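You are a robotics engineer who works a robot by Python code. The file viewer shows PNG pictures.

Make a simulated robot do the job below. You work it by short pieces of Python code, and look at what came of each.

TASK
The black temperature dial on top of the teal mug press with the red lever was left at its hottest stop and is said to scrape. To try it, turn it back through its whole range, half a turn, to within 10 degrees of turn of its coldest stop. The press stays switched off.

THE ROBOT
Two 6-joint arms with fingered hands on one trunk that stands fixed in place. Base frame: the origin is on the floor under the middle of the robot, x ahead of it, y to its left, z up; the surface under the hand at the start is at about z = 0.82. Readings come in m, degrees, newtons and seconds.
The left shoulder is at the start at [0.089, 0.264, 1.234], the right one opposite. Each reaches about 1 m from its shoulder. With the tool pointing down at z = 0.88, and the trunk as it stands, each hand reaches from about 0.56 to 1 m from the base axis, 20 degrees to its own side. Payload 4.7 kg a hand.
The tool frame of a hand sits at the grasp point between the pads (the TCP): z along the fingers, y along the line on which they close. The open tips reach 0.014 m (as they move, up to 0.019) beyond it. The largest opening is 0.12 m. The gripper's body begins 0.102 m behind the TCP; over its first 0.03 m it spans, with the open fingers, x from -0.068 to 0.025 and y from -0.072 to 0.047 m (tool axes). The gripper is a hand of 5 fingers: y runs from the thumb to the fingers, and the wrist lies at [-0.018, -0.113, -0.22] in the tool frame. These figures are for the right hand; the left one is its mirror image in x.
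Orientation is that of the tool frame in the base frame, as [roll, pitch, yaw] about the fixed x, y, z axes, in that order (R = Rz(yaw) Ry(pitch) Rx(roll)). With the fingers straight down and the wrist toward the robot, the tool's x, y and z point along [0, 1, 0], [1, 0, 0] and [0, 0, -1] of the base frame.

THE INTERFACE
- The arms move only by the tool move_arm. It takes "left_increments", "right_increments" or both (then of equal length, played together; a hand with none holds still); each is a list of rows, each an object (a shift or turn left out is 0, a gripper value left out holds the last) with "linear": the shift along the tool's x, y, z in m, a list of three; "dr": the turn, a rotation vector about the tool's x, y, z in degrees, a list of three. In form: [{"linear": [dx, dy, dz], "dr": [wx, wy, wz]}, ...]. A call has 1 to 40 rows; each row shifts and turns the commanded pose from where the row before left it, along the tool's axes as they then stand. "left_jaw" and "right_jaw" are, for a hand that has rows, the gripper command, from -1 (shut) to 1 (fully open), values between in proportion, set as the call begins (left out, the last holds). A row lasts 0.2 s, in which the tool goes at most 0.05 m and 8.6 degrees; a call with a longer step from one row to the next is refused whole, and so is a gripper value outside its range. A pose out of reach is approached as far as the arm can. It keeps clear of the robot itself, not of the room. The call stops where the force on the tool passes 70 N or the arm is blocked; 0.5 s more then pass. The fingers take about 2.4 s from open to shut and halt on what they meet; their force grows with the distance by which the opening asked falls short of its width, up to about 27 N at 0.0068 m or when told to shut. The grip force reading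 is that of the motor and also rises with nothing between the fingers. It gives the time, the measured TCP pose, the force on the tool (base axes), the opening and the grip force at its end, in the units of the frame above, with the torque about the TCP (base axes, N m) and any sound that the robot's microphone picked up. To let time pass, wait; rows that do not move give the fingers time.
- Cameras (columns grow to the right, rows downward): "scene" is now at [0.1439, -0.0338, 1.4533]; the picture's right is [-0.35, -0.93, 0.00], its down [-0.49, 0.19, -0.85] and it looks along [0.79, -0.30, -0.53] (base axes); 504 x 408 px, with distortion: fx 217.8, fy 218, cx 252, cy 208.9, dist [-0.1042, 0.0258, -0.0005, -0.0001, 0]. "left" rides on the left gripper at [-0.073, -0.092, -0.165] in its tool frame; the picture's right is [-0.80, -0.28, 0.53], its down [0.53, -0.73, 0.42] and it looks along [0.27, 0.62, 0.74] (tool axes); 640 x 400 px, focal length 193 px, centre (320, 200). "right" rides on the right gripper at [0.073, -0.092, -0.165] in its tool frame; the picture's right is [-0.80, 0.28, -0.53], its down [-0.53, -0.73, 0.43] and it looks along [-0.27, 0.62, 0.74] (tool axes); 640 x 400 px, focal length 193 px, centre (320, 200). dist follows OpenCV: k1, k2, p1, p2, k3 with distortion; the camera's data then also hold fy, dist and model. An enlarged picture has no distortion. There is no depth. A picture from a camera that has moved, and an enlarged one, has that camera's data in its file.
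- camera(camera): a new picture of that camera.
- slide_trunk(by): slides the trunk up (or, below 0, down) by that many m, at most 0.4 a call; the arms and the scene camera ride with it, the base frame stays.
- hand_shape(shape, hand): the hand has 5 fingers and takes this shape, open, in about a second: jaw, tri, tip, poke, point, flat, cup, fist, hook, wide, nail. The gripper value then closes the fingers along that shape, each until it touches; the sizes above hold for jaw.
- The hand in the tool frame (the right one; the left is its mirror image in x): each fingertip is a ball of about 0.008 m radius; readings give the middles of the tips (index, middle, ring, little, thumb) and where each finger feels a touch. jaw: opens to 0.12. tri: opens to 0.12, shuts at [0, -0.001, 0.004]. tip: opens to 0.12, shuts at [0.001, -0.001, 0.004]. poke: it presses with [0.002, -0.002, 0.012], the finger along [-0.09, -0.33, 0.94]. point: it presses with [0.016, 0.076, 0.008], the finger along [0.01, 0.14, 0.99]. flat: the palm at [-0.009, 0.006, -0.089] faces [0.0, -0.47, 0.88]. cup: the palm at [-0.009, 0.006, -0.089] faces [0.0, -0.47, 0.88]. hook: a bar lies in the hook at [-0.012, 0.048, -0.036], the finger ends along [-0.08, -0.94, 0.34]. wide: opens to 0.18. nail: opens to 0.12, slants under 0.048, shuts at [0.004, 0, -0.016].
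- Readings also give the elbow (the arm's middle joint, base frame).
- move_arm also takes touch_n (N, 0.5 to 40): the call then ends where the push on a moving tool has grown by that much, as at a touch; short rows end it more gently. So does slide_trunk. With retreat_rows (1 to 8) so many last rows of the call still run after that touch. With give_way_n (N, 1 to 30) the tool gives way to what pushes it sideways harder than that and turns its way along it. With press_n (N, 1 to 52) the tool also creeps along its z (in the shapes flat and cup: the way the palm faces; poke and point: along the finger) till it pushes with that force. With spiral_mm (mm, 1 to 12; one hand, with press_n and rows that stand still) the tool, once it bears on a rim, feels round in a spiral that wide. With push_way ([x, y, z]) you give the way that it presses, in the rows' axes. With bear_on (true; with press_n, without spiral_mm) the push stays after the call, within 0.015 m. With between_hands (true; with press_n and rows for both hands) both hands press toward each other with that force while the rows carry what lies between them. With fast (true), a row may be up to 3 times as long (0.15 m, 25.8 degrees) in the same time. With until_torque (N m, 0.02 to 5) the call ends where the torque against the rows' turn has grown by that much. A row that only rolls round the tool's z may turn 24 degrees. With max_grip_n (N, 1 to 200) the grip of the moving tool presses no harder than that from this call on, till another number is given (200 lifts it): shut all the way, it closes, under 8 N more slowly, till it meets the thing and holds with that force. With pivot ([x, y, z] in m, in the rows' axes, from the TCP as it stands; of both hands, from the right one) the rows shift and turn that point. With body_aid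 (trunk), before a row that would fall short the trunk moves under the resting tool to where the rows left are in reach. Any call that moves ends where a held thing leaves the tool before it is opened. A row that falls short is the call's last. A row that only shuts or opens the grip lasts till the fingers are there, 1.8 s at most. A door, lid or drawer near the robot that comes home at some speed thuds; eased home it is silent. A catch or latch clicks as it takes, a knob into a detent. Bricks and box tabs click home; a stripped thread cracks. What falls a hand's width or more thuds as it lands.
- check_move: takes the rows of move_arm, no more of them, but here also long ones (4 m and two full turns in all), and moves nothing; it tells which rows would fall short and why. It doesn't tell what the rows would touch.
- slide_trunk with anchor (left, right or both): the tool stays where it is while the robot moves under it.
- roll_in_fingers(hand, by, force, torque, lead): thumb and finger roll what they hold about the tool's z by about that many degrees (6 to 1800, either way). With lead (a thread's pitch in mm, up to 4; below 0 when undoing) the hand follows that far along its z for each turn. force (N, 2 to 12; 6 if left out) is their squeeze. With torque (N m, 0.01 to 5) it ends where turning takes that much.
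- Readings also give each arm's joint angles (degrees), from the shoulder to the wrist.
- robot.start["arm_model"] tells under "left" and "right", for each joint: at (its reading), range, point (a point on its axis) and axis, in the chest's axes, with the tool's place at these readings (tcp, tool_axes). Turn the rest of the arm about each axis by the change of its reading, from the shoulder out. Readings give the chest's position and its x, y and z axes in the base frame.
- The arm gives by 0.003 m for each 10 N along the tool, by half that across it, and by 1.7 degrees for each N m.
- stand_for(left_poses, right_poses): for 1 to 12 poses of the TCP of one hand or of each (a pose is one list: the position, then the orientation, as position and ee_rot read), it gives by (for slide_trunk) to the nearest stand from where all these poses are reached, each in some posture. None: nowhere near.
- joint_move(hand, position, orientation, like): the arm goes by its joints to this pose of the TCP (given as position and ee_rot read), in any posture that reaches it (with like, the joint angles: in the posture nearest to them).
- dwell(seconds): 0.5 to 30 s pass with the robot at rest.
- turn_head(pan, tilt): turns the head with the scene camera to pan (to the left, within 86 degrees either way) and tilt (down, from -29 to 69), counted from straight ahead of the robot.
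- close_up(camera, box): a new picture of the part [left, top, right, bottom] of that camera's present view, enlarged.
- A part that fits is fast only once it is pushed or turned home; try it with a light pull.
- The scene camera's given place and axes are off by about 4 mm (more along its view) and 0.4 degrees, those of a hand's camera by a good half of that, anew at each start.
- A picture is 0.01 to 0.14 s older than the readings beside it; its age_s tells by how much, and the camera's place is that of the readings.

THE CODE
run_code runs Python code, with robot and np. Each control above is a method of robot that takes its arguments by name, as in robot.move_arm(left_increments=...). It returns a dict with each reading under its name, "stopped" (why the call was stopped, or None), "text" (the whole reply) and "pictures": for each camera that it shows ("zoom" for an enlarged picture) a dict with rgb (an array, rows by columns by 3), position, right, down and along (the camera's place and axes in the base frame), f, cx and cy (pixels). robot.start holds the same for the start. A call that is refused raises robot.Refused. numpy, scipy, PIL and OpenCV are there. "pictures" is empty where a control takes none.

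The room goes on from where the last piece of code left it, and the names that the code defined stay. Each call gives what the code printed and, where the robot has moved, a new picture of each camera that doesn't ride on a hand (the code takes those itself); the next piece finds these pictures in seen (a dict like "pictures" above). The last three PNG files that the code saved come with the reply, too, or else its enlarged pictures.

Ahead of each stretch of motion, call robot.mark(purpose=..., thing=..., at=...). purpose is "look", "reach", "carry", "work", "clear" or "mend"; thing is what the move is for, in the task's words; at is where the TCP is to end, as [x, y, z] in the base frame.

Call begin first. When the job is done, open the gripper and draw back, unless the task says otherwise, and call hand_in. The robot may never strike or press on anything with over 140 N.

Request:
begin()

```text
The code runs in /workdir/runs/start0.
time: 0.0
left_position: [0.6881, 0.496, 1.2201]
left_ee_rot: [-179.9, 0.0, 90.1]
left_force: [-0.6, 0.1, 0.4]
left_torque: [0.01, 0.0, 0.0]
left_grip_width: 0.1197
left_gripper_force: 0.1
left_shape: jaw
left_fingertips: [[-0.0073, 0.0689, 0.0046], [0.0131, 0.0686, 0.005], [0.0325, 0.0692, 0.0005], [0.0513, 0.0663, -0.022], [-0.0001, -0.0687, 0.0025]]
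left_joint angles: [58.5, 58.3, 0.0, 90.5, 55.7, -109.8, 15.9]
left_elbow: [0.3811, 0.5732, 1.1829]
right_position: [0.505, -0.4983, 1.3213]
right_ee_rot: [-179.9, -0.1, 90.0]
right_force: [0.1, -0.3, -0.3]
right_torque: [-0.01, -0.01, 0.0]
right_grip_width: 0.1196
right_gripper_force: 0.0
right_shape: jaw
right_fingertips: [[0.0074, 0.0683, 0.004], [-0.0128, 0.0685, 0.0054], [-0.0334, 0.0687, 0.0004], [-0.0509, 0.066, -0.0221], [0.0001, -0.0693, 0.0026]]
right_joint angles: [55.6, 87.5, 0.0, 108.7, 90.3, -107.5, 34.3]
right_elbow: [0.2266, -0.6655, 1.3001]
trunk travel left (down, up): [-0.7, 0.24]
chest position: [0.0048, -0.0002, 1.2232]
chest axes: [[1.0, 0.0002, -0.0039], [-0.0002, 1.0, 0.0003], [0.0039, -0.0003, 1.0]]
head pan, tilt: [-20.8, 31.6]
at 0 s; pictures: scene
```

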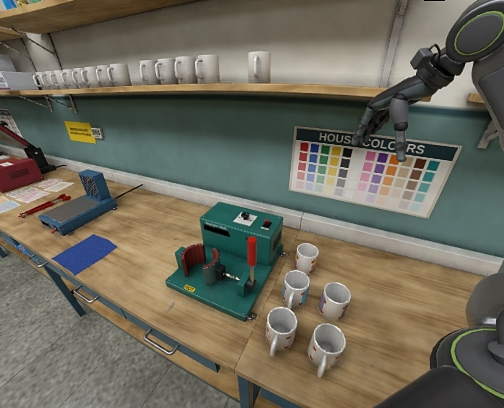

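```python
from PIL import Image
import json
print(robot.start.keys())
print(robot.start['arm_model'])
s=robot.start['pictures']['scene']
print({k:v for k,v in s.items() if k!='rgb'})
z1=robot.close_up(camera='scene',box=[160,180,320,330])
z2=robot.close_up(camera='scene',box=[215,195,285,245])
for z in (z1,z2):
    p=z['pictures']['zoom']; print(p['rgb'].shape,{k:v for k,v in p.items() if k!='rgb'})
```

```text
dict_keys(['stopped', 'text', 'time', 'left_position', 'left_ee_rot', 'left_force', 'left_torque', 'left_grip_width', 'left_gripper_force', 'left_shape', 'left_fingertips', 'left_joint angles', 'left_elbow', 'right_position', 'right_ee_rot', 'right_force', 'right_torque', 'right_grip_width', 'right_gripper_force', 'right_shape', 'right_fingertips', 'right_joint angles', 'right_elbow', 'trunk travel left (down, up)', 'chest position', 'chest axes', 'head pan, tilt', 'pictures', 'arm_model'])
{'left': {'at': [58.5, 58.27, 0.0, 90.49, 55.69, -109.78, 15.92], 'range': [[-66.0, 170.0], [-23.0, 147.0], [0.0, 0.0], [2.0, 144.0], [-164.0, 164.0], [-115.0, 115.0], [-172.0, 172.0]], 'point': [[0.0652, 0.1916, 0.0005], [0.0842, 0.264, 0.0108], [0.1666, 0.3593, -0.0122], [0.3757, 0.5735, -0.0395], [0.4503, 0.5706, 0.0403], [0.5642, 0.5134, 0.2217], [0.5976, 0.5134, 0.178]], 'axis': [[0.0012, -0.9554, -0.2953], [0.5192, -0.2518, 0.8167], [0.0, 0.0, 0.0], [0.5624, -0.6188, -0.5484], [-0.5137, 0.2581, -0.8182], [-0.2181, -0.9616, -0.1664], [-0.607, 0.0001, 0.7947]], 'slides': [False, False, False, False, False, False, False], 'tcp': [0.6791, 0.4955, 0.0021], 'tool_axes': [[0.0001, 1.0, -0.0001], [1.0, -0.0001, 0.0065], [0.0065, -0.0001, -1.0]]}, 'right': {'at': [55.63, 87.47, 0.0, 108.69, 90.31, -107.55, 34.3], 'range': [[-66.0, 170.0], [-23.0, 147.0], [0.0, 0.0], [2.0, 144.0],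 [-164.0, 164.0], [-115.0, 115.0], [-172.0, 172.0]], 'point': [[0.0652, -0.191, 0.0006], [0.0836, -0.2636, 0.01], [0.1192, -0.386, 0.0225], [0.2205, -0.6637, 0.0772], [0.2811, -0.6344, 0.1633], [0.3792, -0.5153, 0.3225], [0.4126, -0.5153, 0.2788]], 'axis': [[-0.0012, -0.9553, 0.2958], [-0.5615, -0.2441, -0.7907], [0.0, 0.0, 0.0], [-0.7793, -0.1652, 0.6045], [0.4427, 0.5375, 0.7177], [0.4476, -0.8261, 0.3425], [0.6073, -0.0003, -0.7945]], 'slides': [False, False, False, False, False, False, False], 'tcp': [0.4942, -0.4975, 0.1029], 'tool_axes': [[0.0001, 1.0, -0.0003], [1.0, -0.0001, 0.0069], [0.0069, -0.0003, -1.0]]}}
{'position': array([ 0.1439, -0.0338,  1.4533]), 'right': array([-0.3549, -0.9349,  0.0012]), 'down': array([-0.4939,  0.1864, -0.8493]), 'along': array([ 0.7938, -0.302 , -0.5279]), 'f': 217.8, 'cx': 252.0, 'cy': 208.9, 'fy': 218.0, 'dist': array([-1.042e-01,  2.580e-02, -5.000e-04, -1.000e-04,  0.000e+00]), 'model': 'radial', 'age_s': 0.036}
(408, 504, 3) {'position': array([ 0.1439, -0.0338,  1.4533]), 'right': array([-0.3549, -0.9349,  0.0012]), 'down': array([-0.4939,  0.1864, -0.8493]), 'along': array([ 0.7938, -0.302 , -0.5279]), 'f': 567.4, 'cx': 285.4, 'cy': 76.6, 'age_s': 0.036}
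(408, 504, 3) {'position': array([ 0.1439, -0.0338,  1.4533]), 'right': array([-0.3549, -0.9349,  0.0012]), 'down': array([-0.4939,  0.1864, -0.8493]), 'along': array([ 0.7938, -0.302 , -0.5279]), 'f': 1559.9, 'cx': 266.3, 'cy': 124.0, 'age_s': 0.036}
at 0 s; pictures: 002_zoom.png, 003_zoom.png
```

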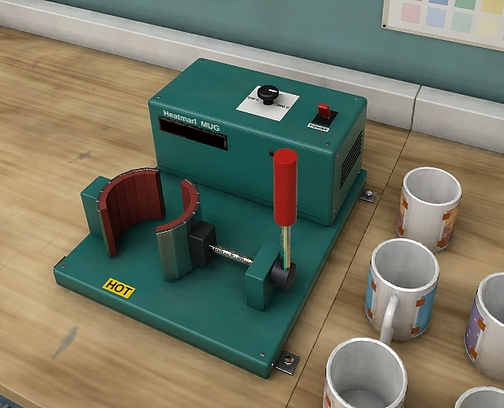

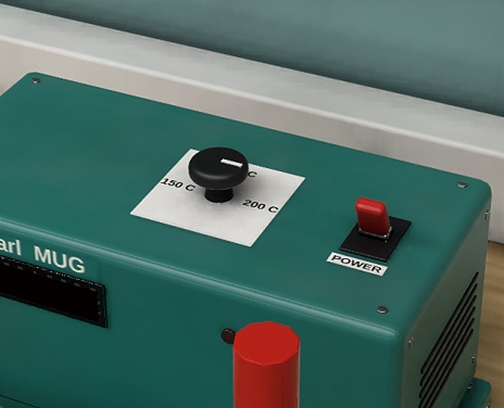

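```python
P={}
P['z2']=z2['pictures']['zoom']; P['z1']=z1['pictures']['zoom']
z3=robot.close_up(camera='scene',box=[228,203,262,231])
P['z3']=z3['pictures']['zoom']
for c in ('left','right'):
    r=robot.camera(camera=c); P[c+'0']=r['pictures'][c]
    print(c,{k:v for k,v in P[c+'0'].items() if k!='rgb'})
    Image.fromarray(P[c+'0']['rgb']).resize((1280,800),Image.LANCZOS).save(c+'0.png')
Image.fromarray(P['z3']['rgb']).resize((1008,816),Image.LANCZOS).save('z3.png')
print({k:v for k,v in P['z3'].items() if k!='rgb'})
```

```text
left {'position': array([0.5967, 0.4215, 1.3847]), 'right': array([-0.2789, -0.8039, -0.5253]), 'down': array([-0.7342,  0.5311, -0.4231]), 'along': array([ 0.6191,  0.2676, -0.7383]), 'f': 193.4, 'cx': 320.0, 'cy': 200.0, 'age_s': 0.035}
right {'position': array([ 0.4138, -0.4234,  1.4856]), 'right': array([ 0.2812, -0.8037,  0.5243]), 'down': array([-0.7325, -0.5328, -0.4238]), 'along': array([ 0.62  , -0.2649, -0.7386]), 'f': 193.4, 'cx': 320.0, 'cy': 200.0, 'age_s': 0.042}
{'position': array([ 0.1439, -0.0338,  1.4533]), 'right': array([-0.3549, -0.9349,  0.0012]), 'down': array([-0.4939,  0.1864, -0.8493]), 'along': array([ 0.7938, -0.302 , -0.5279]), 'f': 3056.7, 'cx': 350.8, 'cy': 89.9, 'age_s': 0.036}
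at 0 s; pictures: left0.png, right0.png, z3.png
```

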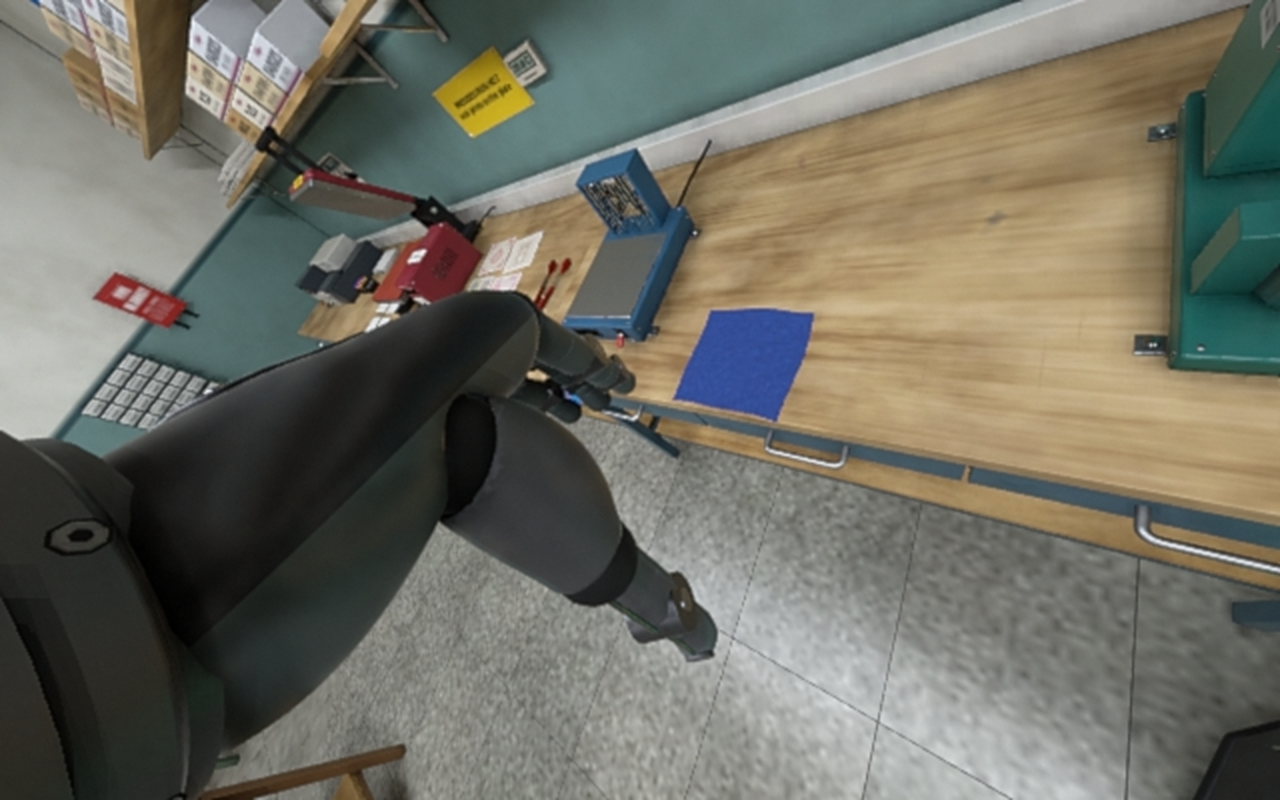

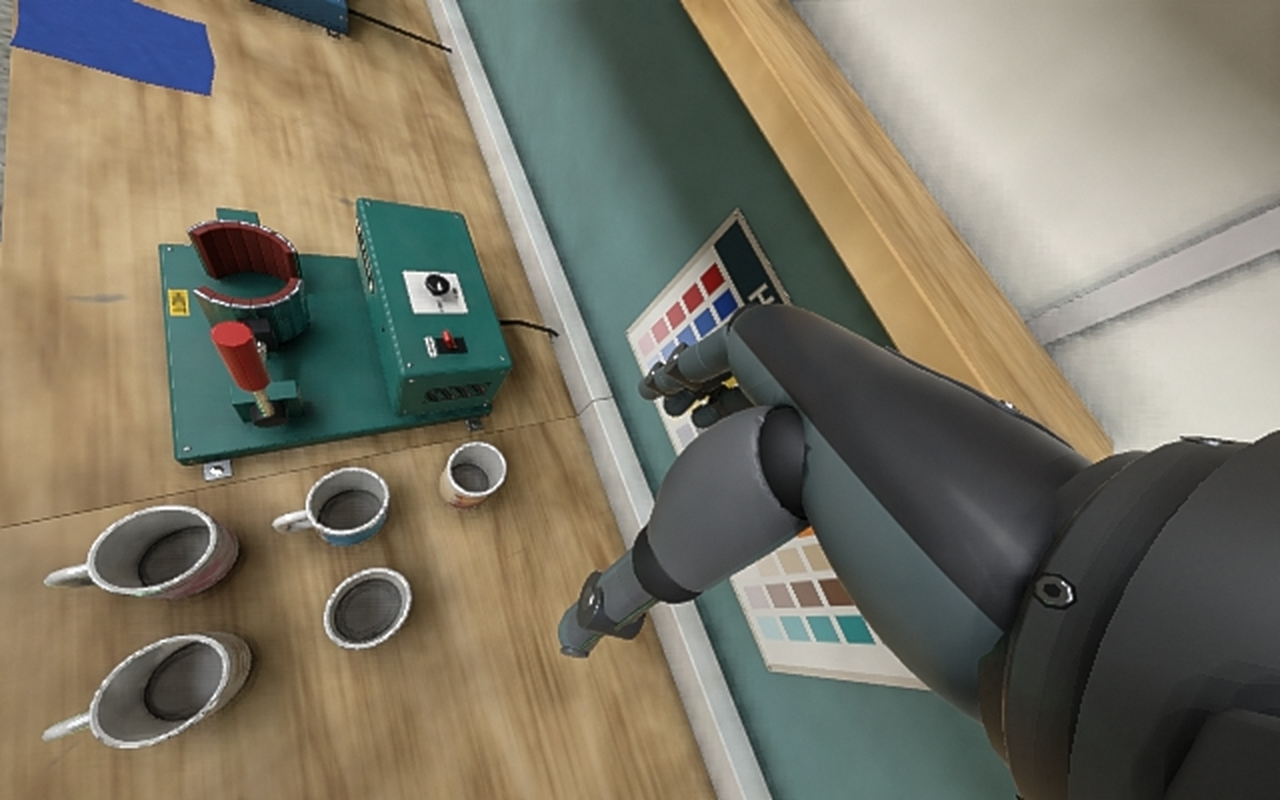

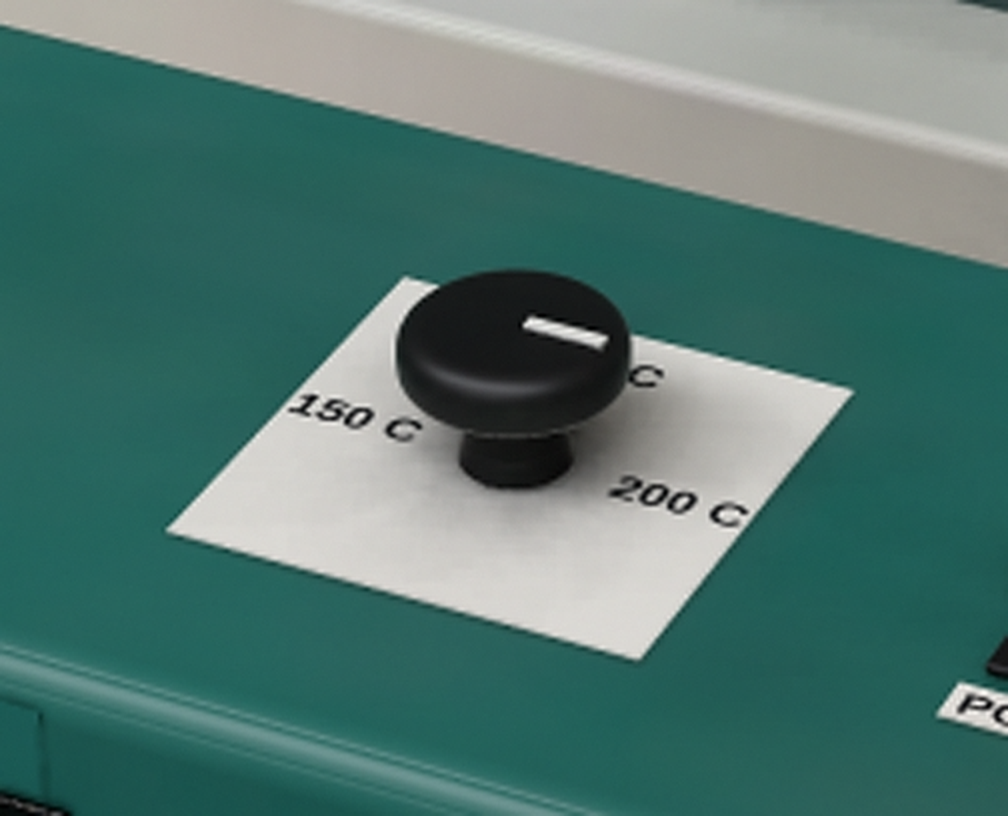

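```python
r=robot.close_up(camera='right',box=[190,122,250,186])
P['r1']=r['pictures']['zoom']
print(P['r1']['rgb'].shape,{k:v for k,v in P['r1'].items() if k!='rgb'})
Image.fromarray(P['r1']['rgb']).resize((1280,800),Image.LANCZOS).save('r1.png')
r=robot.close_up(camera='right',box=[70,85,280,245])
P['r2']=r['pictures']['zoom']
print(P['r2']['rgb'].shape,{k:v for k,v in P['r2'].items() if k!='rgb'})
Image.fromarray(P['r2']['rgb']).resize((1280,800),Image.LANCZOS).save('r2.png')
Image.fromarray(P['z1']['rgb']).resize((1008,816),Image.LANCZOS).save('z1.png')
```

```text
(400, 640, 3) {'position': array([ 0.4138, -0.4234,  1.4856]), 'right': array([ 0.2812, -0.8037,  0.5243]), 'down': array([-0.7325, -0.5328, -0.4238]), 'along': array([ 0.62  , -0.2649, -0.7386]), 'f': 1208.6, 'cx': 945.0, 'cy': 487.5, 'age_s': 0.042}
(400, 640, 3) {'position': array([ 0.4138, -0.4234,  1.4856]), 'right': array([ 0.2812, -0.8037,  0.5243]), 'down': array([-0.7325, -0.5328, -0.4238]), 'along': array([ 0.62  , -0.2649, -0.7386]), 'f': 483.4, 'cx': 682.5, 'cy': 287.5, 'age_s': 0.042}
at 0 s; pictures: r1.png, r2.png, z1.png
```

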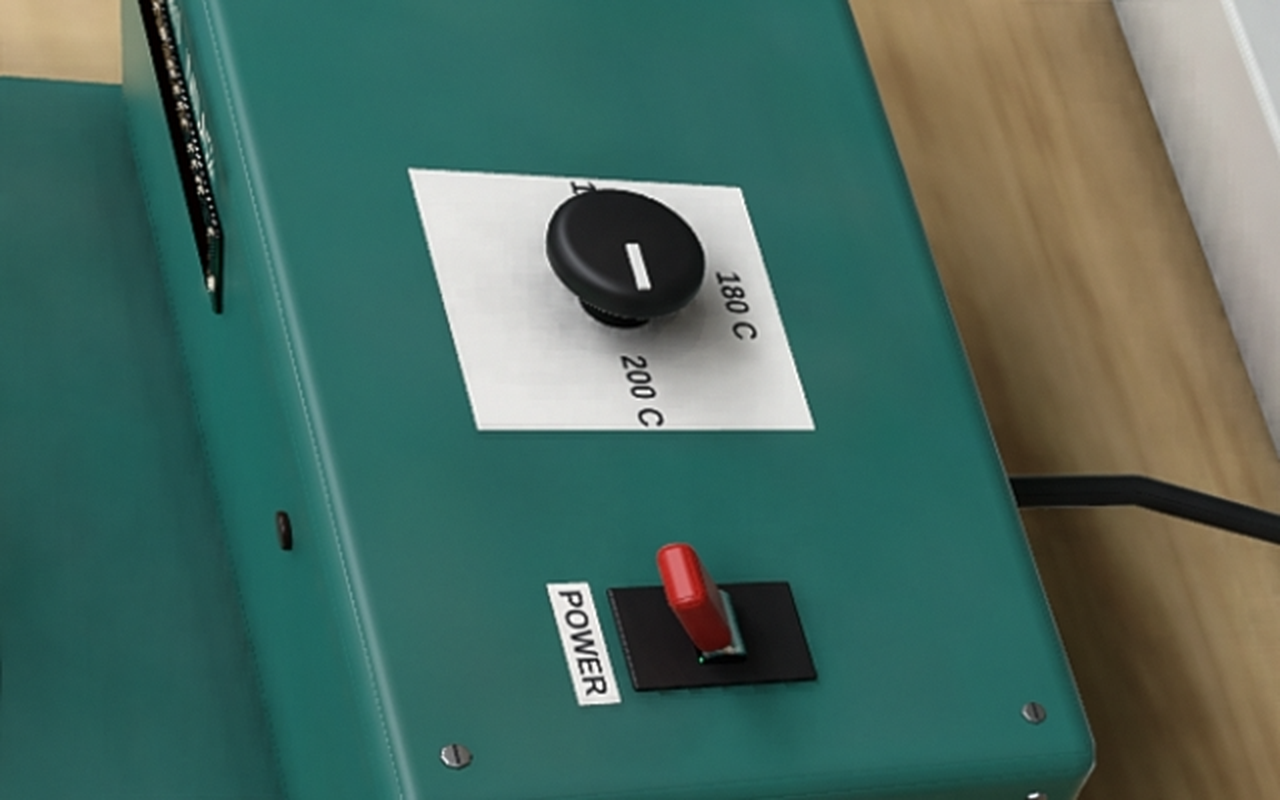

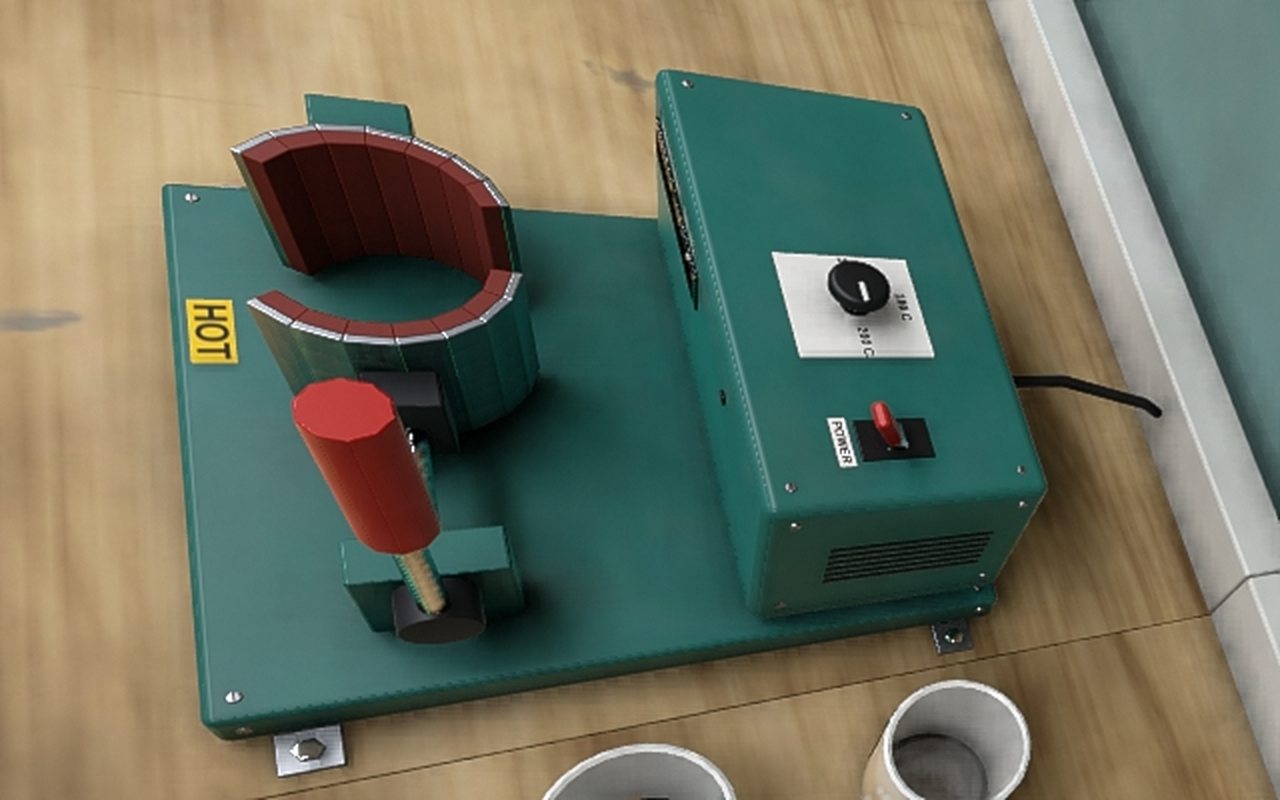

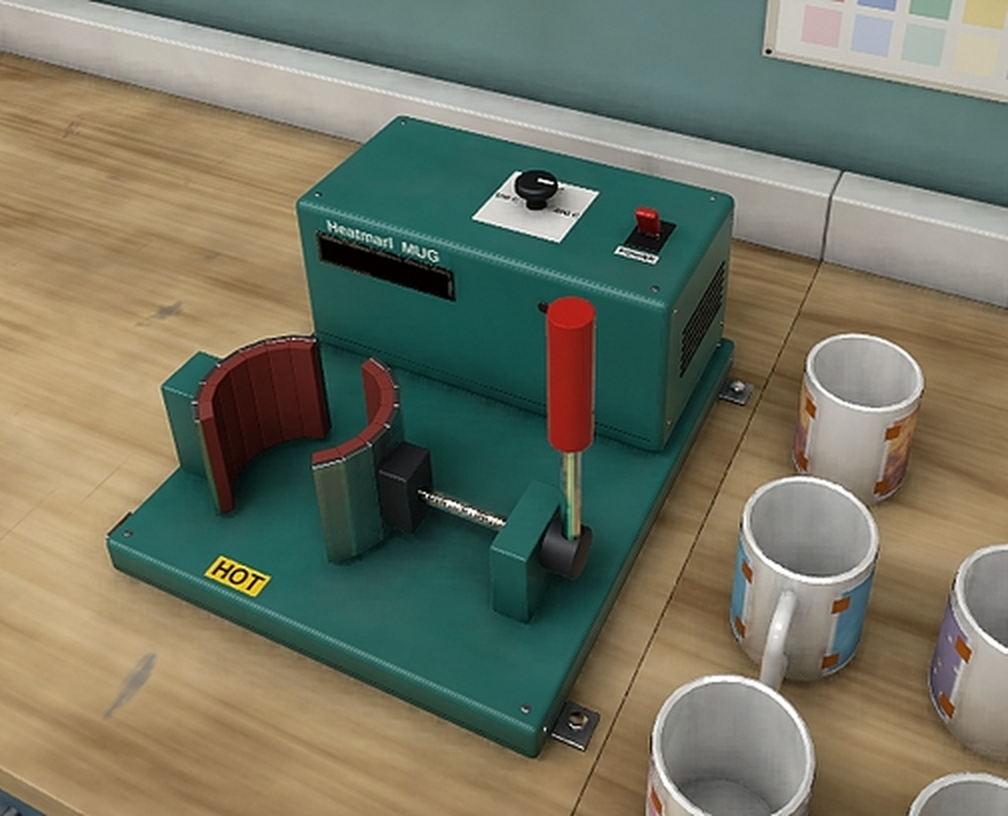

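```python
def ray(p,u,v,sc=2):
    u=(u+0.5)/sc-0.5; v=(v+0.5)/sc-0.5
    d=p['along']+p['right']*(u-p['cx'])/p['f']+p['down']*(v-p['cy'])/p['f']
    return p['position'],d/np.linalg.norm(d)
def tri(*rs):
    A=np.zeros((3,3));b=np.zeros(3)
    for o,d in rs:
        M=np.eye(3)-np.outer(d,d);A+=M;b+=M@o
    x=np.linalg.solve(A,b)
    return x,[round(1000*np.linalg.norm(np.cross(x-o,d)),1) for o,d in rs]
def proj(p,x,sc=1):
    d=np.array(x)-p['position']; z=d@p['along']
    return np.array([(p['cx']+p['f']*(d@p['right'])/z+.5)*sc-.5,(p['cy']+p['f']*(d@p['down'])/z+.5)*sc-.5])
def onz(r,z):
    o,d=r; return o+d*(z-o[2])/d[2]
np.set_printoptions(precision=4,suppress=True)
pts={'FL':((166,530),(409,168)),'FR':((641,660),(478,430)),'BR':((853,391),(815,429)),'BL':((405,277),(740,187)),
'pin':((526,322),(632,244)),'pout':((605,342),(644,289))}
X={}
for k,(a,b) in pts.items():
    X[k],e=tri(ray(P['z3'],*a),ray(P['r1'],*b)); print(k,X[k],e)
for k,(a,b) in {'lever':((571,311),(343,409)),'sw':((646,212),(881,410)),'scrFR':((655,288),(791,488)),'scrBR':((714,198),(1021,469)),'scrBL':((404,122),(906,116)),'scrFL':((318,194),(687,84)),'base':((525,708),(234,697))}.items():
    X[k],e=tri(ray(P['z1'],*a),ray(P['r2'],*b)); print(k,X[k],e)
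c=(X['FL']+X['FR']+X['BR']+X['BL'])/4;print(c)
print(tri(ray(P['z3'],514,350),ray(P['r1'],626,254)))
d=np.linalg.norm(c-P['z3']['position']);print(236/2/3056.7*d)
d=np.linalg.norm(c-P['r1']['position']);print(d)
```

```text
FL [ 0.7897 -0.2032  0.9864] [np.float64(0.4), np.float64(0.4)]
FR [ 0.7406 -0.2524  0.9858] [np.float64(0.1), np.float64(0.1)]
BR [ 0.791  -0.3018  0.9845] [np.float64(0.6), np.float64(0.6)]
BL [ 0.8391 -0.2527  0.9858] [np.float64(1.0), np.float64(1.0)]
pin [ 0.7888 -0.2537  1.0083] [np.float64(0.6), np.float64(0.6)]
pout [ 0.7804 -0.262   1.0082] [np.float64(0.3), np.float64(0.3)]
lever [ 0.5655 -0.1953  1.0764] [np.float64(1.4), np.float64(1.4)]
sw [ 0.7212 -0.3072  1.0117] [np.float64(1.1), np.float64(1.1)]
scrFR [ 0.6713 -0.2939  0.9852] [np.float64(0.7), np.float64(0.7)]
scrBR [ 0.7552 -0.3782  0.9845] [np.float64(1.0), np.float64(1.0)]
scrBL [ 0.9404 -0.19    0.9876] [np.float64(1.4), np.float64(1.4)]
scrFL [ 0.8568 -0.1058  0.9885] [np.float64(0.4), np.float64(0.4)]
base [ 0.5057 -0.1458  0.8482] [np.float64(2.2), np.float64(2.2)]
[ 0.7901 -0.2525  0.9856]
(array([ 0.7897, -0.2525,  1.0033]), [np.float64(0.3), np.float64(0.3)])
0.031929978455663366
0.6486697196016705
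at 0 s; pictures: none, as the robot has not moved
```

```python
r=robot.close_up(camera='scene',box=[250,20,480,200]);P['z4']=r['pictures']['zoom']
Image.fromarray(P['z4']['rgb']).resize((1008,816),Image.LANCZOS).save('z4.png')
print({k:v for k,v in P['z4'].items() if k!='rgb'})
from scipy.spatial.transform import Rotation as Rot
def Rm(e): return Rot.from_euler('xyz',e,degrees=True).as_matrix()
print(robot.stand_for(right_poses=[[0.79,-0.2525,1.003,180,0,90],[0.79,-0.2525,1.06,180,0,90]])['text'])
```

```text
{'position': array([ 0.1439, -0.0338,  1.4533]), 'right': array([-0.3549, -0.9349,  0.0012]), 'down': array([-0.4939,  0.1864, -0.8493]), 'along': array([ 0.7938, -0.302 , -0.5279]), 'f': 428.3, 'cx': 4.0, 'cy': 419.3, 'age_s': 0.036}
by: 0.0
at 0 s; pictures: scene, z4.png
```

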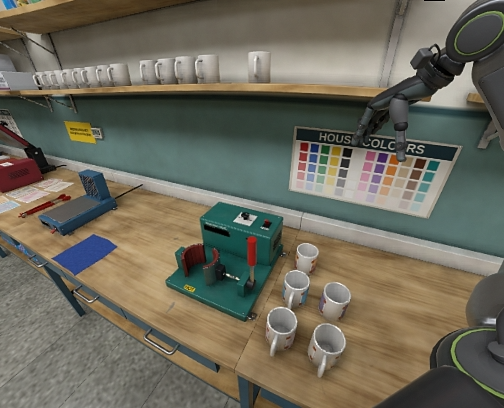

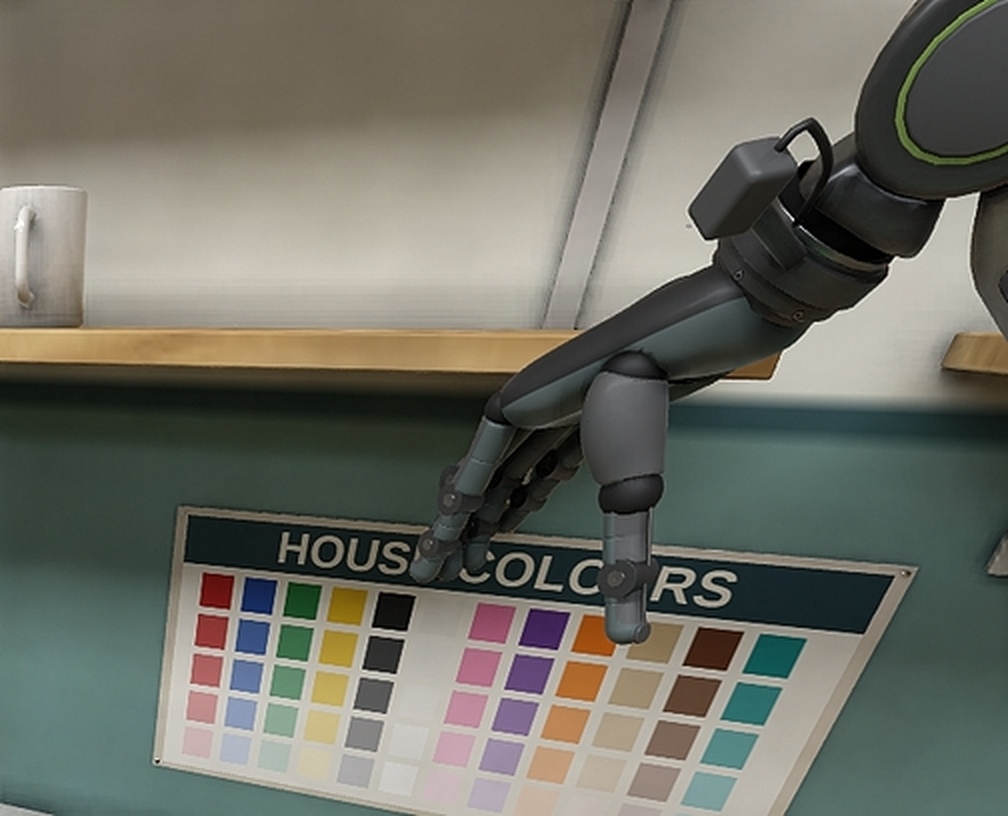

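```python
n=np.array([.7071,-.7071,0])
tl,e=tri(ray(P['z4'],179,506),ray(P['right0'],739,208));print(tl,e,(tl-c)@n)
bl,e=tri(ray(P['z4'],153,765),ray(P['right0'],626,332));print(bl,e,(bl-c)@n)
# shelf's lower front edge : plane from right cam, rays from scene
o,d1=ray(P['right0'],682,0);_,d2=ray(P['right0'],890,345);N=np.cross(d1,d2)
for uv in((0,364),(500,374)):
    o2,d=ray(P['z4'],*uv);t=(o-o2)@N/(d@N);x=o2+t*d;print(x,(x-c)@n)
print((np.array(robot.start['right_position'])-c)@n)
def rows_to(p0,R0,p1,R1,nrow,ease=True,via=None):
    s=np.linspace(0,1,nrow+1)
    if ease: s=0.5*s+0.5*(3*s**2-2*s**3)
    rv=Rot.from_matrix(R0.T@R1).as_rotvec()
    p0=np.array(p0);p1=np.array(p1)
    ps=[(p0+(p1-p0)*t) if via is None else ((1-t)**2*p0+2*t*(1-t)*np.array(via)+t*t*p1) for t in s]
    Rs=[R0@Rot.from_rotvec(rv*t).as_matrix() for t in s]
    return [{'linear':(Rs[i].T@(ps[i+1]-ps[i])).tolist(),'dr':np.degrees(Rot.from_matrix(Rs[i].T@Rs[i+1]).as_rotvec()).tolist()} for i in range(nrow)]
p0=robot.start['right_position'];R0=Rm(robot.start['right_ee_rot'])
Rg=Rm([180,0,90])
pre=np.array([0.79,-0.2525,1.06])
rows=rows_to(p0,R0,pre,Rg,14,via=[0.70,-0.27,1.17])
print(max(np.linalg.norm(r['linear']) for r in rows))
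print(robot.check_move(right_increments=rows+[{'linear':[0,0,0.057]}])['text'])
```

```text
[ 0.9553 -0.5293  1.2808] [np.float64(2.7), np.float64(2.7)] 0.3124679894510119
[ 0.9548 -0.528   0.982 ] [np.float64(3.0), np.float64(3.0)] 0.3112445739348121
[ 0.8884 -0.3091  1.4138] 0.10946278226343485
[ 0.6148 -0.5493  1.4171] 0.0858806001066003
-0.027802340028751888
0.04518103161049187
right hand would fall short: row 3, 4, 5, 6, 7, 8, 9, 10, 11, 12, 13, 14 (row 3: joint 5 at its end (1 is at the shoulder); short by 0.031 m and 1.0 degrees; another posture of the arm reaches the last pose; with body_aid the robot looks for a place from which the rows are in reach)
right fingertips at the last pose, as now bent (base frame): [[0.856, -0.246, 1.0], [0.856, -0.266, 0.999], [0.857, -0.286, 1.004], [0.855, -0.304, 1.026], [0.719, -0.253, 1.001]]
at 0 s; pictures: scene
```

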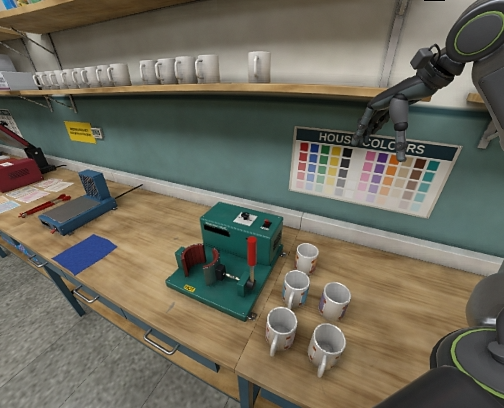

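```python
from scipy.optimize import least_squares
AM=robot.start['arm_model']
Cp=np.array(robot.start['chest position']);CR=np.array(robot.start['chest axes']).T
def fk(h,q,dz=0,full=False):
    m=AM[h];R=np.eye(3);t=np.zeros(3);pts=[]
    for i in range(7):
        a=np.array(m['axis'][i]);p=np.array(m['point'][i])
        pts.append(Cp+[0,0,dz]+CR@(R@p+t))
        if np.linalg.norm(a)<.5: continue
        Ri=Rot.from_rotvec(a/np.linalg.norm(a)*np.radians(q[i]-m['at'][i])).as_matrix()
        t=t+R@(p-Ri@p);R=R@Ri
    p=Cp+[0,0,dz]+CR@(R@np.array(m['tcp'])+t);Rt=CR@R@np.array(m['tool_axes']).T
    return (p,Rt,pts) if full else (p,Rt)
print(fk('right',AM['right']['at']))
idx=[0,1,3,4,5,6]
def ik(h,p,R,q0,dz=0):
    def f(x):
        q=np.zeros(7);q[idx]=x;pp,RR=fk(h,q,dz)
        return np.r_[(pp-p)*5,Rot.from_matrix(R.T@RR).as_rotvec()]
    s=least_squares(f,np.array(q0)[idx]);q=np.zeros(7);q[idx]=s.x
    return q,np.linalg.norm(s.fun)
np.set_printoptions(precision=3,suppress=True,linewidth=160)
G=np.array([0.79,-0.2525,1.003])
for h in('right','left'):
  for dz in (0,0.1):
    print(h,dz)
    for sg in (1,-1):
      q=np.array(AM[h]['at'])
      for yaw in range(90,90+sg*121,sg*20):
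        q,e=ik(h,G,Rm([180,0,yaw]),q,dz);print(yaw,q.round(0),round(e,3),fk(h,q,dz,True)[2][3])
```

```text
(array([ 0.4995, -0.4976,  1.324 ]), array([[-0.0001,  1.    ,  0.003 ],
       [ 1.    ,  0.0001,  0.    ],
       [-0.    ,  0.003 , -1.    ]]))
right 0
90 [  52.   18.    0.   88.   14. -102.   13.] 0.0 [ 0.443 -0.338  1.004]
110 [ 52.  22.   0.  85.  30. -97.  -2.] 0.0 [ 0.443 -0.367  1.016]
130 [ 54.  25.   0.  77.  45. -96. -21.] 0.0 [ 0.449 -0.383  1.036]
150 [ 58.  26.   0.  67.  55. -98. -41.] 0.0 [ 0.463 -0.384  1.064]
170 [  64.   26.    0.   52.   61. -104.  -64.] 0.0 [ 0.483 -0.37   1.103]
190 [  73.   24.    0.   32.   59. -109.  -90.] 0.0 [ 0.506 -0.341  1.164]
210 [  83.   23.    0.   10.   50. -111. -117.] 0.06 [ 0.518 -0.306  1.234]
90 [  52.   18.    0.   88.   14. -102.   13.] 0.0 [ 0.443 -0.338  1.004]
70 [  53.   13.    0.   88.   -2. -106.   27.] 0.0 [ 0.447 -0.302  1.002]
50 [  55.    9.    0.   84.  -16. -111.   40.] 0.0 [ 0.454 -0.269  1.01 ]
30 [  59.    7.    0.   76.  -26. -117.   56.] 0.0 [ 0.466 -0.244  1.031]
10 [  64.    6.    0.   65.  -30. -122.   73.] 0.0 [ 0.48  -0.229  1.062]
-10 [  70.    6.    0.   49.  -27. -127.   94.] 0.0 [ 0.497 -0.22   1.108]
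-30 [  80.    8.    0.   26.  -17. -125.  119.] 0.0 [ 0.513 -0.209  1.181]
right 0.1
90 [ 44.  14.   0.  86.  11. -91.  11.] 0.0 [ 0.404 -0.327  1.05 ]
110 [ 44.  18.   0.  82.  27. -88.  -6.] 0.0 [ 0.408 -0.356  1.063]
130 [ 47.  21.   0.  74.  41. -88. -26.] 0.0 [ 0.42  -0.373  1.084]
150 [ 51.  23.   0.  63.  52. -91. -48.] 0.0 [ 0.44  -0.375  1.115]
170 [ 58.  23.   0.  48.  58. -97. -71.] 0.0 [ 0.467 -0.362  1.158]
190 [  70.   22.    0.   22.   55. -101.  -99.] 0.0 [ 0.501 -0.33   1.236]
210 [  76.   20.    0.   10.   49. -103. -121.] 0.087 [ 0.513 -0.306  1.278]
90 [ 44.  14.   0.  86.  11. -91.  11.] 0.0 [ 0.404 -0.327  1.05 ]
70 [ 45.  10.   0.  85.  -5. -96.  27.] 0.0 [ 0.407 -0.293  1.048]
50 [  47.    6.    0.   81.  -19. -101.   43.] 0.0 [ 0.417 -0.261  1.058]
30 [  52.    4.    0.   73.  -27. -107.   60.] 0.0 [ 0.433 -0.239  1.08 ]
10 [  57.    3.    0.   61.  -30. -113.   79.] 0.0 [ 0.455 -0.224  1.114]
-10 [  64.    4.    0.   45.  -26. -118.  100.] 0.0 [ 0.48  -0.216  1.164]
-30 [  80.    6.    0.   10.  -14. -110.  126.] 0.005 [ 0.51  -0.195  1.275]
left 0
90 [ 96. -22.   0.  10.  -9. -65.  47.] 0.033 [ 0.419 -0.017  1.233]
110 [ 97. -24.   0.  10. -17. -72.  68.] 0.12 [ 0.409 -0.028  1.231]
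130 [ 97. -25.   0.  10. -19. -79.  86.] 0.232 [ 0.403 -0.034  1.231]
150 [ 97. -25.   0.  10. -18. -86. 103.] 0.355 [ 0.402 -0.036  1.233]
170 [ 98. -24.   0.  10. -14. -92. 120.] 0.475 [ 0.404 -0.034  1.236]
190 [ 98. -23.   0.  10.  -6. -97. 137.] 0.581 [ 0.41  -0.027  1.241]
210 [  98.  -21.    0.   10.    4. -100.  156.] 0.663 [ 0.419 -0.017  1.246]
90 [ 96. -22.   0.  10.  -9. -65.  47.] 0.033 [ 0.419 -0.017  1.233]
70 [101. -19.   0.  -1.   7. -52.  22.] 0.0 [ 0.424 -0.01   1.269]
50 [ 98. -16.   0.   3.  22. -53.  -6.] 0.0 [0.441 0.012 1.256]
30 [ 93. -14.   0.  10.  34. -58. -31.] 0.053 [0.456 0.034 1.232]
10 [ 92. -12.   0.  10.  45. -63. -54.] 0.148 [0.463 0.046 1.23 ]
-10 [ 92. -11.   0.  10.  51. -69. -73.] 0.265 [0.466 0.052 1.23 ]
-30 [ 93. -11.   0.  10.  52. -76. -90.] 0.388 [0.466 0.052 1.233]
left 0.1
90 [ 87. -24.   0.  10. -17. -57.  50.] 0.068 [ 0.415 -0.012  1.275]
110 [ 87. -26.   0.  10. -24. -64.  72.] 0.155 [ 0.406 -0.022  1.274]
130 [ 88. -27.   0.  10. -26. -72.  90.] 0.267 [ 0.401 -0.028  1.275]
150 [ 88. -27.   0.  10. -24. -79. 106.] 0.387 [ 0.4   -0.03   1.279]
170 [ 89. -26.   0.  10. -19. -85. 122.] 0.504 [ 0.402 -0.028  1.283]
190 [ 90. -25.   0.  10. -11. -90. 139.] 0.606 [ 0.409 -0.023  1.289]
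210 [ 90. -23.   0.  10.  -0. -93. 157.] 0.684 [ 0.417 -0.013  1.294]
90 [ 87. -24.   0.  10. -17. -57.  50.] 0.068 [ 0.415 -0.012  1.275]
70 [ 86. -21.   0.  10.  -3. -51.  24.] 0.022 [0.428 0.004 1.276]
50 [ 86. -18.   0.  10.  15. -48.  -6.] 0.029 [0.441 0.021 1.275]
30 [ 85. -16.   0.  10.  31. -50. -34.] 0.088 [0.451 0.037 1.274]
10 [ 84. -14.   0.  10.  42. -55. -58.] 0.183 [0.457 0.048 1.274]
-10 [ 84. -14.   0.  10.  48. -62. -77.] 0.298 [0.46  0.053 1.275]
-30 [ 85. -13.   0.  10.  49. -69. -95.] 0.418 [0.461 0.053 1.279]
at 0 s; pictures: none, as the robot has not moved
```

```python
for a,b in (((810,525),(348,499)),((864,371),(477,467))):
    print('mug top',tri(ray(P['z1'],*a),ray(P['right0'],*b)))
Rg=Rm([180,0,125])
pre=np.array([0.79,-0.2525,1.055])
q0=np.array(AM['right']['at'])
off=np.array(p0)-fk('right',q0)[0]
q1,e=ik('right',pre,Rg,[54,25,0,77,45,-96,-21]);print(q1,e)
def path_rows(ps,Rs):
    return [{'linear':(Rs[i].T@(ps[i+1]-ps[i])).tolist(),'dr':np.degrees(Rot.from_matrix(Rs[i].T@Rs[i+1]).as_rotvec()).tolist()} for i in range(len(ps)-1)]
def show(rows,p,R,q):
    p=np.array(p)
    for r in rows:
        p=p+R@np.array(r['linear']);R=R@Rot.from_rotvec(np.radians(r['dr'])).as_matrix()
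        q,e=ik('right',p,R,q);pts=fk('right',q,0,True)[2]
        print(p,Rot.from_matrix(R).as_euler('xyz',degrees=True).round(0),q.round(0),'elb',pts[3],'n %.3f'%((p-c)@n),'step %.3f'%np.linalg.norm(r['linear']))
for via in (None,[0.72,-0.36,1.19]):
    rows=rows_to(p0,R0,pre,Rg,14,via=via);show(rows,p0,R0,q0)
    print(robot.check_move(right_increments=rows+[{'linear':[0,0,0.049]}])['text'])
```

```text
mug top (array([ 0.516, -0.327,  0.914]), [np.float64(1.1), np.float64(1.1)])
mug top (array([ 0.622, -0.433,  0.91 ]), [np.float64(0.4), np.float64(0.4)])
[ 57.7    25.851   0.     79.533  43.223 -99.65  -13.598] 2.6687372308761624e-09
[ 0.517 -0.488  1.31 ] [-180.   -0.   92.] [  56.   83.    0.  109.   87. -109.   34.] elb [ 0.252 -0.657  1.281] n -0.027 step 0.020
[ 0.533 -0.474  1.295] [-180.   -0.   93.] [  56.   79.    0.  109.   85. -110.   33.] elb [ 0.276 -0.648  1.263] n -0.025 step 0.026
[ 0.552 -0.457  1.277] [-180.   -0.   96.] [  56.   74.    0.  110.   81. -111.   32.] elb [ 0.302 -0.635  1.241] n -0.023 step 0.031
[ 0.574 -0.439  1.257] [-180.   -0.   98.] [  56.   68.    0.  109.   77. -112.   30.] elb [ 0.329 -0.618  1.216] n -0.021 step 0.035
[ 0.597 -0.419  1.235] [-180.   -0.  101.] [  56.   63.    0.  109.   73. -113.   27.] elb [ 0.356 -0.596  1.19 ] n -0.019 step 0.038
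[ 0.622 -0.397  1.212] [-180.   -0.  104.] [  56.   57.    0.  107.   68. -113.   23.] elb [ 0.38  -0.57   1.163] n -0.016 step 0.040
[ 0.647 -0.375  1.188] [-180.   -0.  108.] [  56.   51.    0.  105.   64. -113.   18.] elb [ 0.4   -0.542  1.138] n -0.014 step 0.041
[ 0.673 -0.354  1.164] [-180.   -0.  111.] [  56.   46.    0.  102.   59. -112.   13.] elb [ 0.417 -0.512  1.116] n -0.011 step 0.041
[ 0.698 -0.332  1.141] [-180.   -0.  114.] [  56.   41.    0.   99.   55. -110.    7.] elb [ 0.43  -0.484  1.097] n -0.009 step 0.040
[ 0.721 -0.312  1.119] [-180.   -0.  117.] [  56.   36.    0.   95.   51. -108.    2.] elb [ 0.44  -0.457  1.083] n -0.007 step 0.038
[ 0.743 -0.293  1.099] [-180.   -0.  119.] [  56.   33.    0.   91.   48. -106.   -3.] elb [ 0.448 -0.433  1.073] n -0.005 step 0.035
[ 0.762 -0.277  1.081] [-180.   -0.  122.] [  57.   30.    0.   87.   46. -104.   -7.] elb [ 0.454 -0.412  1.067] n -0.003 step 0.031
[ 0.778 -0.263  1.066] [-180.   -0.  123.] [  57.   27.    0.   83.   44. -102.  -11.] elb [ 0.459 -0.396  1.064] n -0.001 step 0.026
[ 0.79  -0.253  1.055] [180.   0. 125.] [  58.   26.    0.   80.   43. -100.  -14.] elb [ 0.463 -0.384  1.063] n -0.000 step 0.020
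every row is in reach
right fingertips at the last pose, as now bent (base frame): [[0.84, -0.208, 1.003], [0.852, -0.224, 1.002], [0.864, -0.24, 1.007], [0.873, -0.256, 1.029], [0.732, -0.292, 1.004]]
[ 0.523 -0.486  1.31 ] [-180.   -0.   92.] [  57.   81.    0.  108.   86. -111.   33.] elb [ 0.263 -0.652  1.276] n -0.023 step 0.024
[ 0.546 -0.471  1.295] [-180.   -0.   93.] [  58.   76.    0.  108.   82. -112.   32.] elb [ 0.296 -0.638  1.255] n -0.018 step 0.031
[ 0.572 -0.453  1.278] [-180.   -0.   96.] [  59.   70.    0.  107.   77. -114.   30.] elb [ 0.329 -0.618  1.231] n -0.012 step 0.036
[ 0.601 -0.433  1.258] [-180.   -0.   98.] [  59.   63.    0.  106.   72. -115.   27.] elb [ 0.359 -0.595  1.206] n -0.006 step 0.040
[ 0.629 -0.412  1.236] [-180.   -0.  101.] [  59.   57.    0.  104.   67. -115.   22.] elb [ 0.386 -0.568  1.182] n -0.001 step 0.042
[ 0.657 -0.39   1.213] [-180.   -0.  104.] [  59.   52.    0.  101.   62. -114.   18.] elb [ 0.407 -0.54   1.158] n 0.003 step 0.042
[ 0.684 -0.368  1.189] [-180.   -0.  108.] [  59.   46.    0.   99.   58. -113.   13.] elb [ 0.424 -0.512  1.137] n 0.006 step 0.042
[ 0.708 -0.346  1.165] [-180.   -0.  111.] [  58.   42.    0.   96.   54. -111.    8.] elb [ 0.437 -0.485  1.119] n 0.008 step 0.040
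[ 0.729 -0.325  1.142] [-180.   -0.  114.] [  58.   38.    0.   92.   50. -109.    3.] elb [ 0.446 -0.461  1.103] n 0.009 step 0.038
[ 0.748 -0.306  1.12 ] [-180.   -0.  117.] [  58.   34.    0.   89.   48. -107.   -1.] elb [ 0.453 -0.439  1.091] n 0.008 step 0.034
[ 0.763 -0.289  1.1  ] [-180.   -0.  119.] [  58.   31.    0.   86.   46. -105.   -5.] elb [ 0.457 -0.42   1.081] n 0.006 step 0.031
[ 0.775 -0.274  1.082] [-180.   -0.  122.] [  58.   29.    0.   84.   45. -103.   -9.] elb [ 0.46  -0.405  1.073] n 0.004 step 0.026
[ 0.784 -0.262  1.067] [-180.   -0.  123.] [  58.   27.    0.   81.   44. -101.  -11.] elb [ 0.462 -0.393  1.067] n 0.002 step 0.021
[ 0.79  -0.253  1.055] [180.   0. 125.] [  58.   26.    0.   80.   43. -100.  -14.] elb [ 0.463 -0.384  1.063] n -0.000 step 0.016
every row is in reach
right fingertips at the last pose, as now bent (base frame): [[0.84, -0.208, 1.003], [0.851, -0.225, 1.002], [0.864, -0.24, 1.007], [0.872, -0.256, 1.029], [0.732, -0.293, 1.004]]
at 0 s; pictures: scene
```

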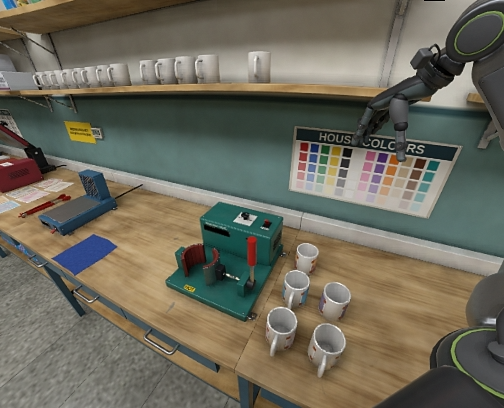

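```python
robot.mark(purpose='reach',thing='black temperature dial',at=[0.79,-0.2525,1.0065])
r=robot.hand_shape(shape='tip',hand='right');print(r['right_fingertips'])
rows=rows_to(r['right_position'],Rm(r['right_ee_rot']),pre,Rg,14,via=[0.645,-0.36,1.165])
ck=robot.check_move(right_increments=rows)['text'];print(ck)
if 'every row' in ck:
    r=robot.move_arm(right_increments=rows,right_jaw=-0.08);print(r['text'])
    P['h1']=robot.camera(camera='right')['pictures']['right']
    Image.fromarray(P['h1']['rgb']).resize((1280,800),Image.LANCZOS).save('h1.png')
    u,v=proj(P['h1'],[0.79,-0.2525,1.003]);print(u,v)
    P['h1z']=robot.close_up(camera='right',box=[int(u-64),int(v-45),int(u+64),int(v+35)])['pictures']['zoom']
    Image.fromarray(P['h1z']['rgb']).resize((1280,800),Image.LANCZOS).save('h1z.png')
    P['s1z']=robot.close_up(camera='scene',box=[205,170,289,238])['pictures']['zoom']
    Image.fromarray(P['s1z']['rgb']).resize((1008,816),Image.LANCZOS).save('s1z.png')
```

```text
[[0.0007, 0.0623, 0.0054], [-0.0107, -0.0037, -0.0494], [-0.0297, -0.0093, -0.0641], [-0.0427, -0.0113, -0.0656], [0.0007, -0.0691, 0.0018]]
every row is in reach
right fingertips at the last pose, as now bent (base frame): [[0.84, -0.216, 1.051], [0.791, -0.264, 1.106], [0.798, -0.283, 1.12], [0.804, -0.295, 1.122], [0.732, -0.293, 1.054]]
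time: 5.1
left_position: [0.6883, 0.4963, 1.2193]
left_ee_rot: [-179.8, 0.0, 90.1]
left_force: [0.3, -0.7, 0.1]
left_torque: [0.03, 0.01, -0.02]
left_grip_width: 0.1197
left_gripper_force: 0.1
left_shape: jaw
left_fingertips: [[-0.0073, 0.0689, 0.0046], [0.0131, 0.0686, 0.005], [0.0325, 0.0692, 0.0005], [0.0513, 0.0663, -0.022], [-0.0001, -0.0687, 0.0025]]
left_joint angles: [58.5, 58.4, 0.0, 90.8, 55.9, -109.9, 16.1]
left_elbow: [0.3816, 0.573, 1.1847]
right_position: [0.7888, -0.2538, 1.0562]
right_ee_rot: [-180.0, 0.1, 124.9]
right_force: [0.6, -0.1, 0.4]
right_torque: [-0.01, 0.01, 0.05]
right_grip_width: 0.0551
right_gripper_force: 0.1
right_shape: tip
right_fingertips: [[-0.0006, 0.0364, 0.0055], [-0.0109, -0.0046, -0.0563], [-0.0303, -0.0084, -0.0664], [-0.0433, -0.0099, -0.0729], [-0.0006, -0.0371, 0.0033]]
right_joint angles: [57.3, 26.4, 0.0, 81.4, 43.9, -100.4, -12.7]
right_elbow: [0.4603, -0.3875, 1.0586]
right joints allow a turn about the tool's z of: [70.0, -70.0]
trunk travel left (down, up): [-0.7, 0.24]
chest position: [0.0061, 0.0003, 1.2239]
chest axes: [[1.0, 0.0, -0.0051], [0.0, 1.0, -0.0009], [0.0051, 0.0009, 1.0]]
head pan, tilt: [-20.8, 31.6]
294.4561324356897 252.02626394537316
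at 5 s; pictures: scene, h1.png, h1z.png, s1z.png
```

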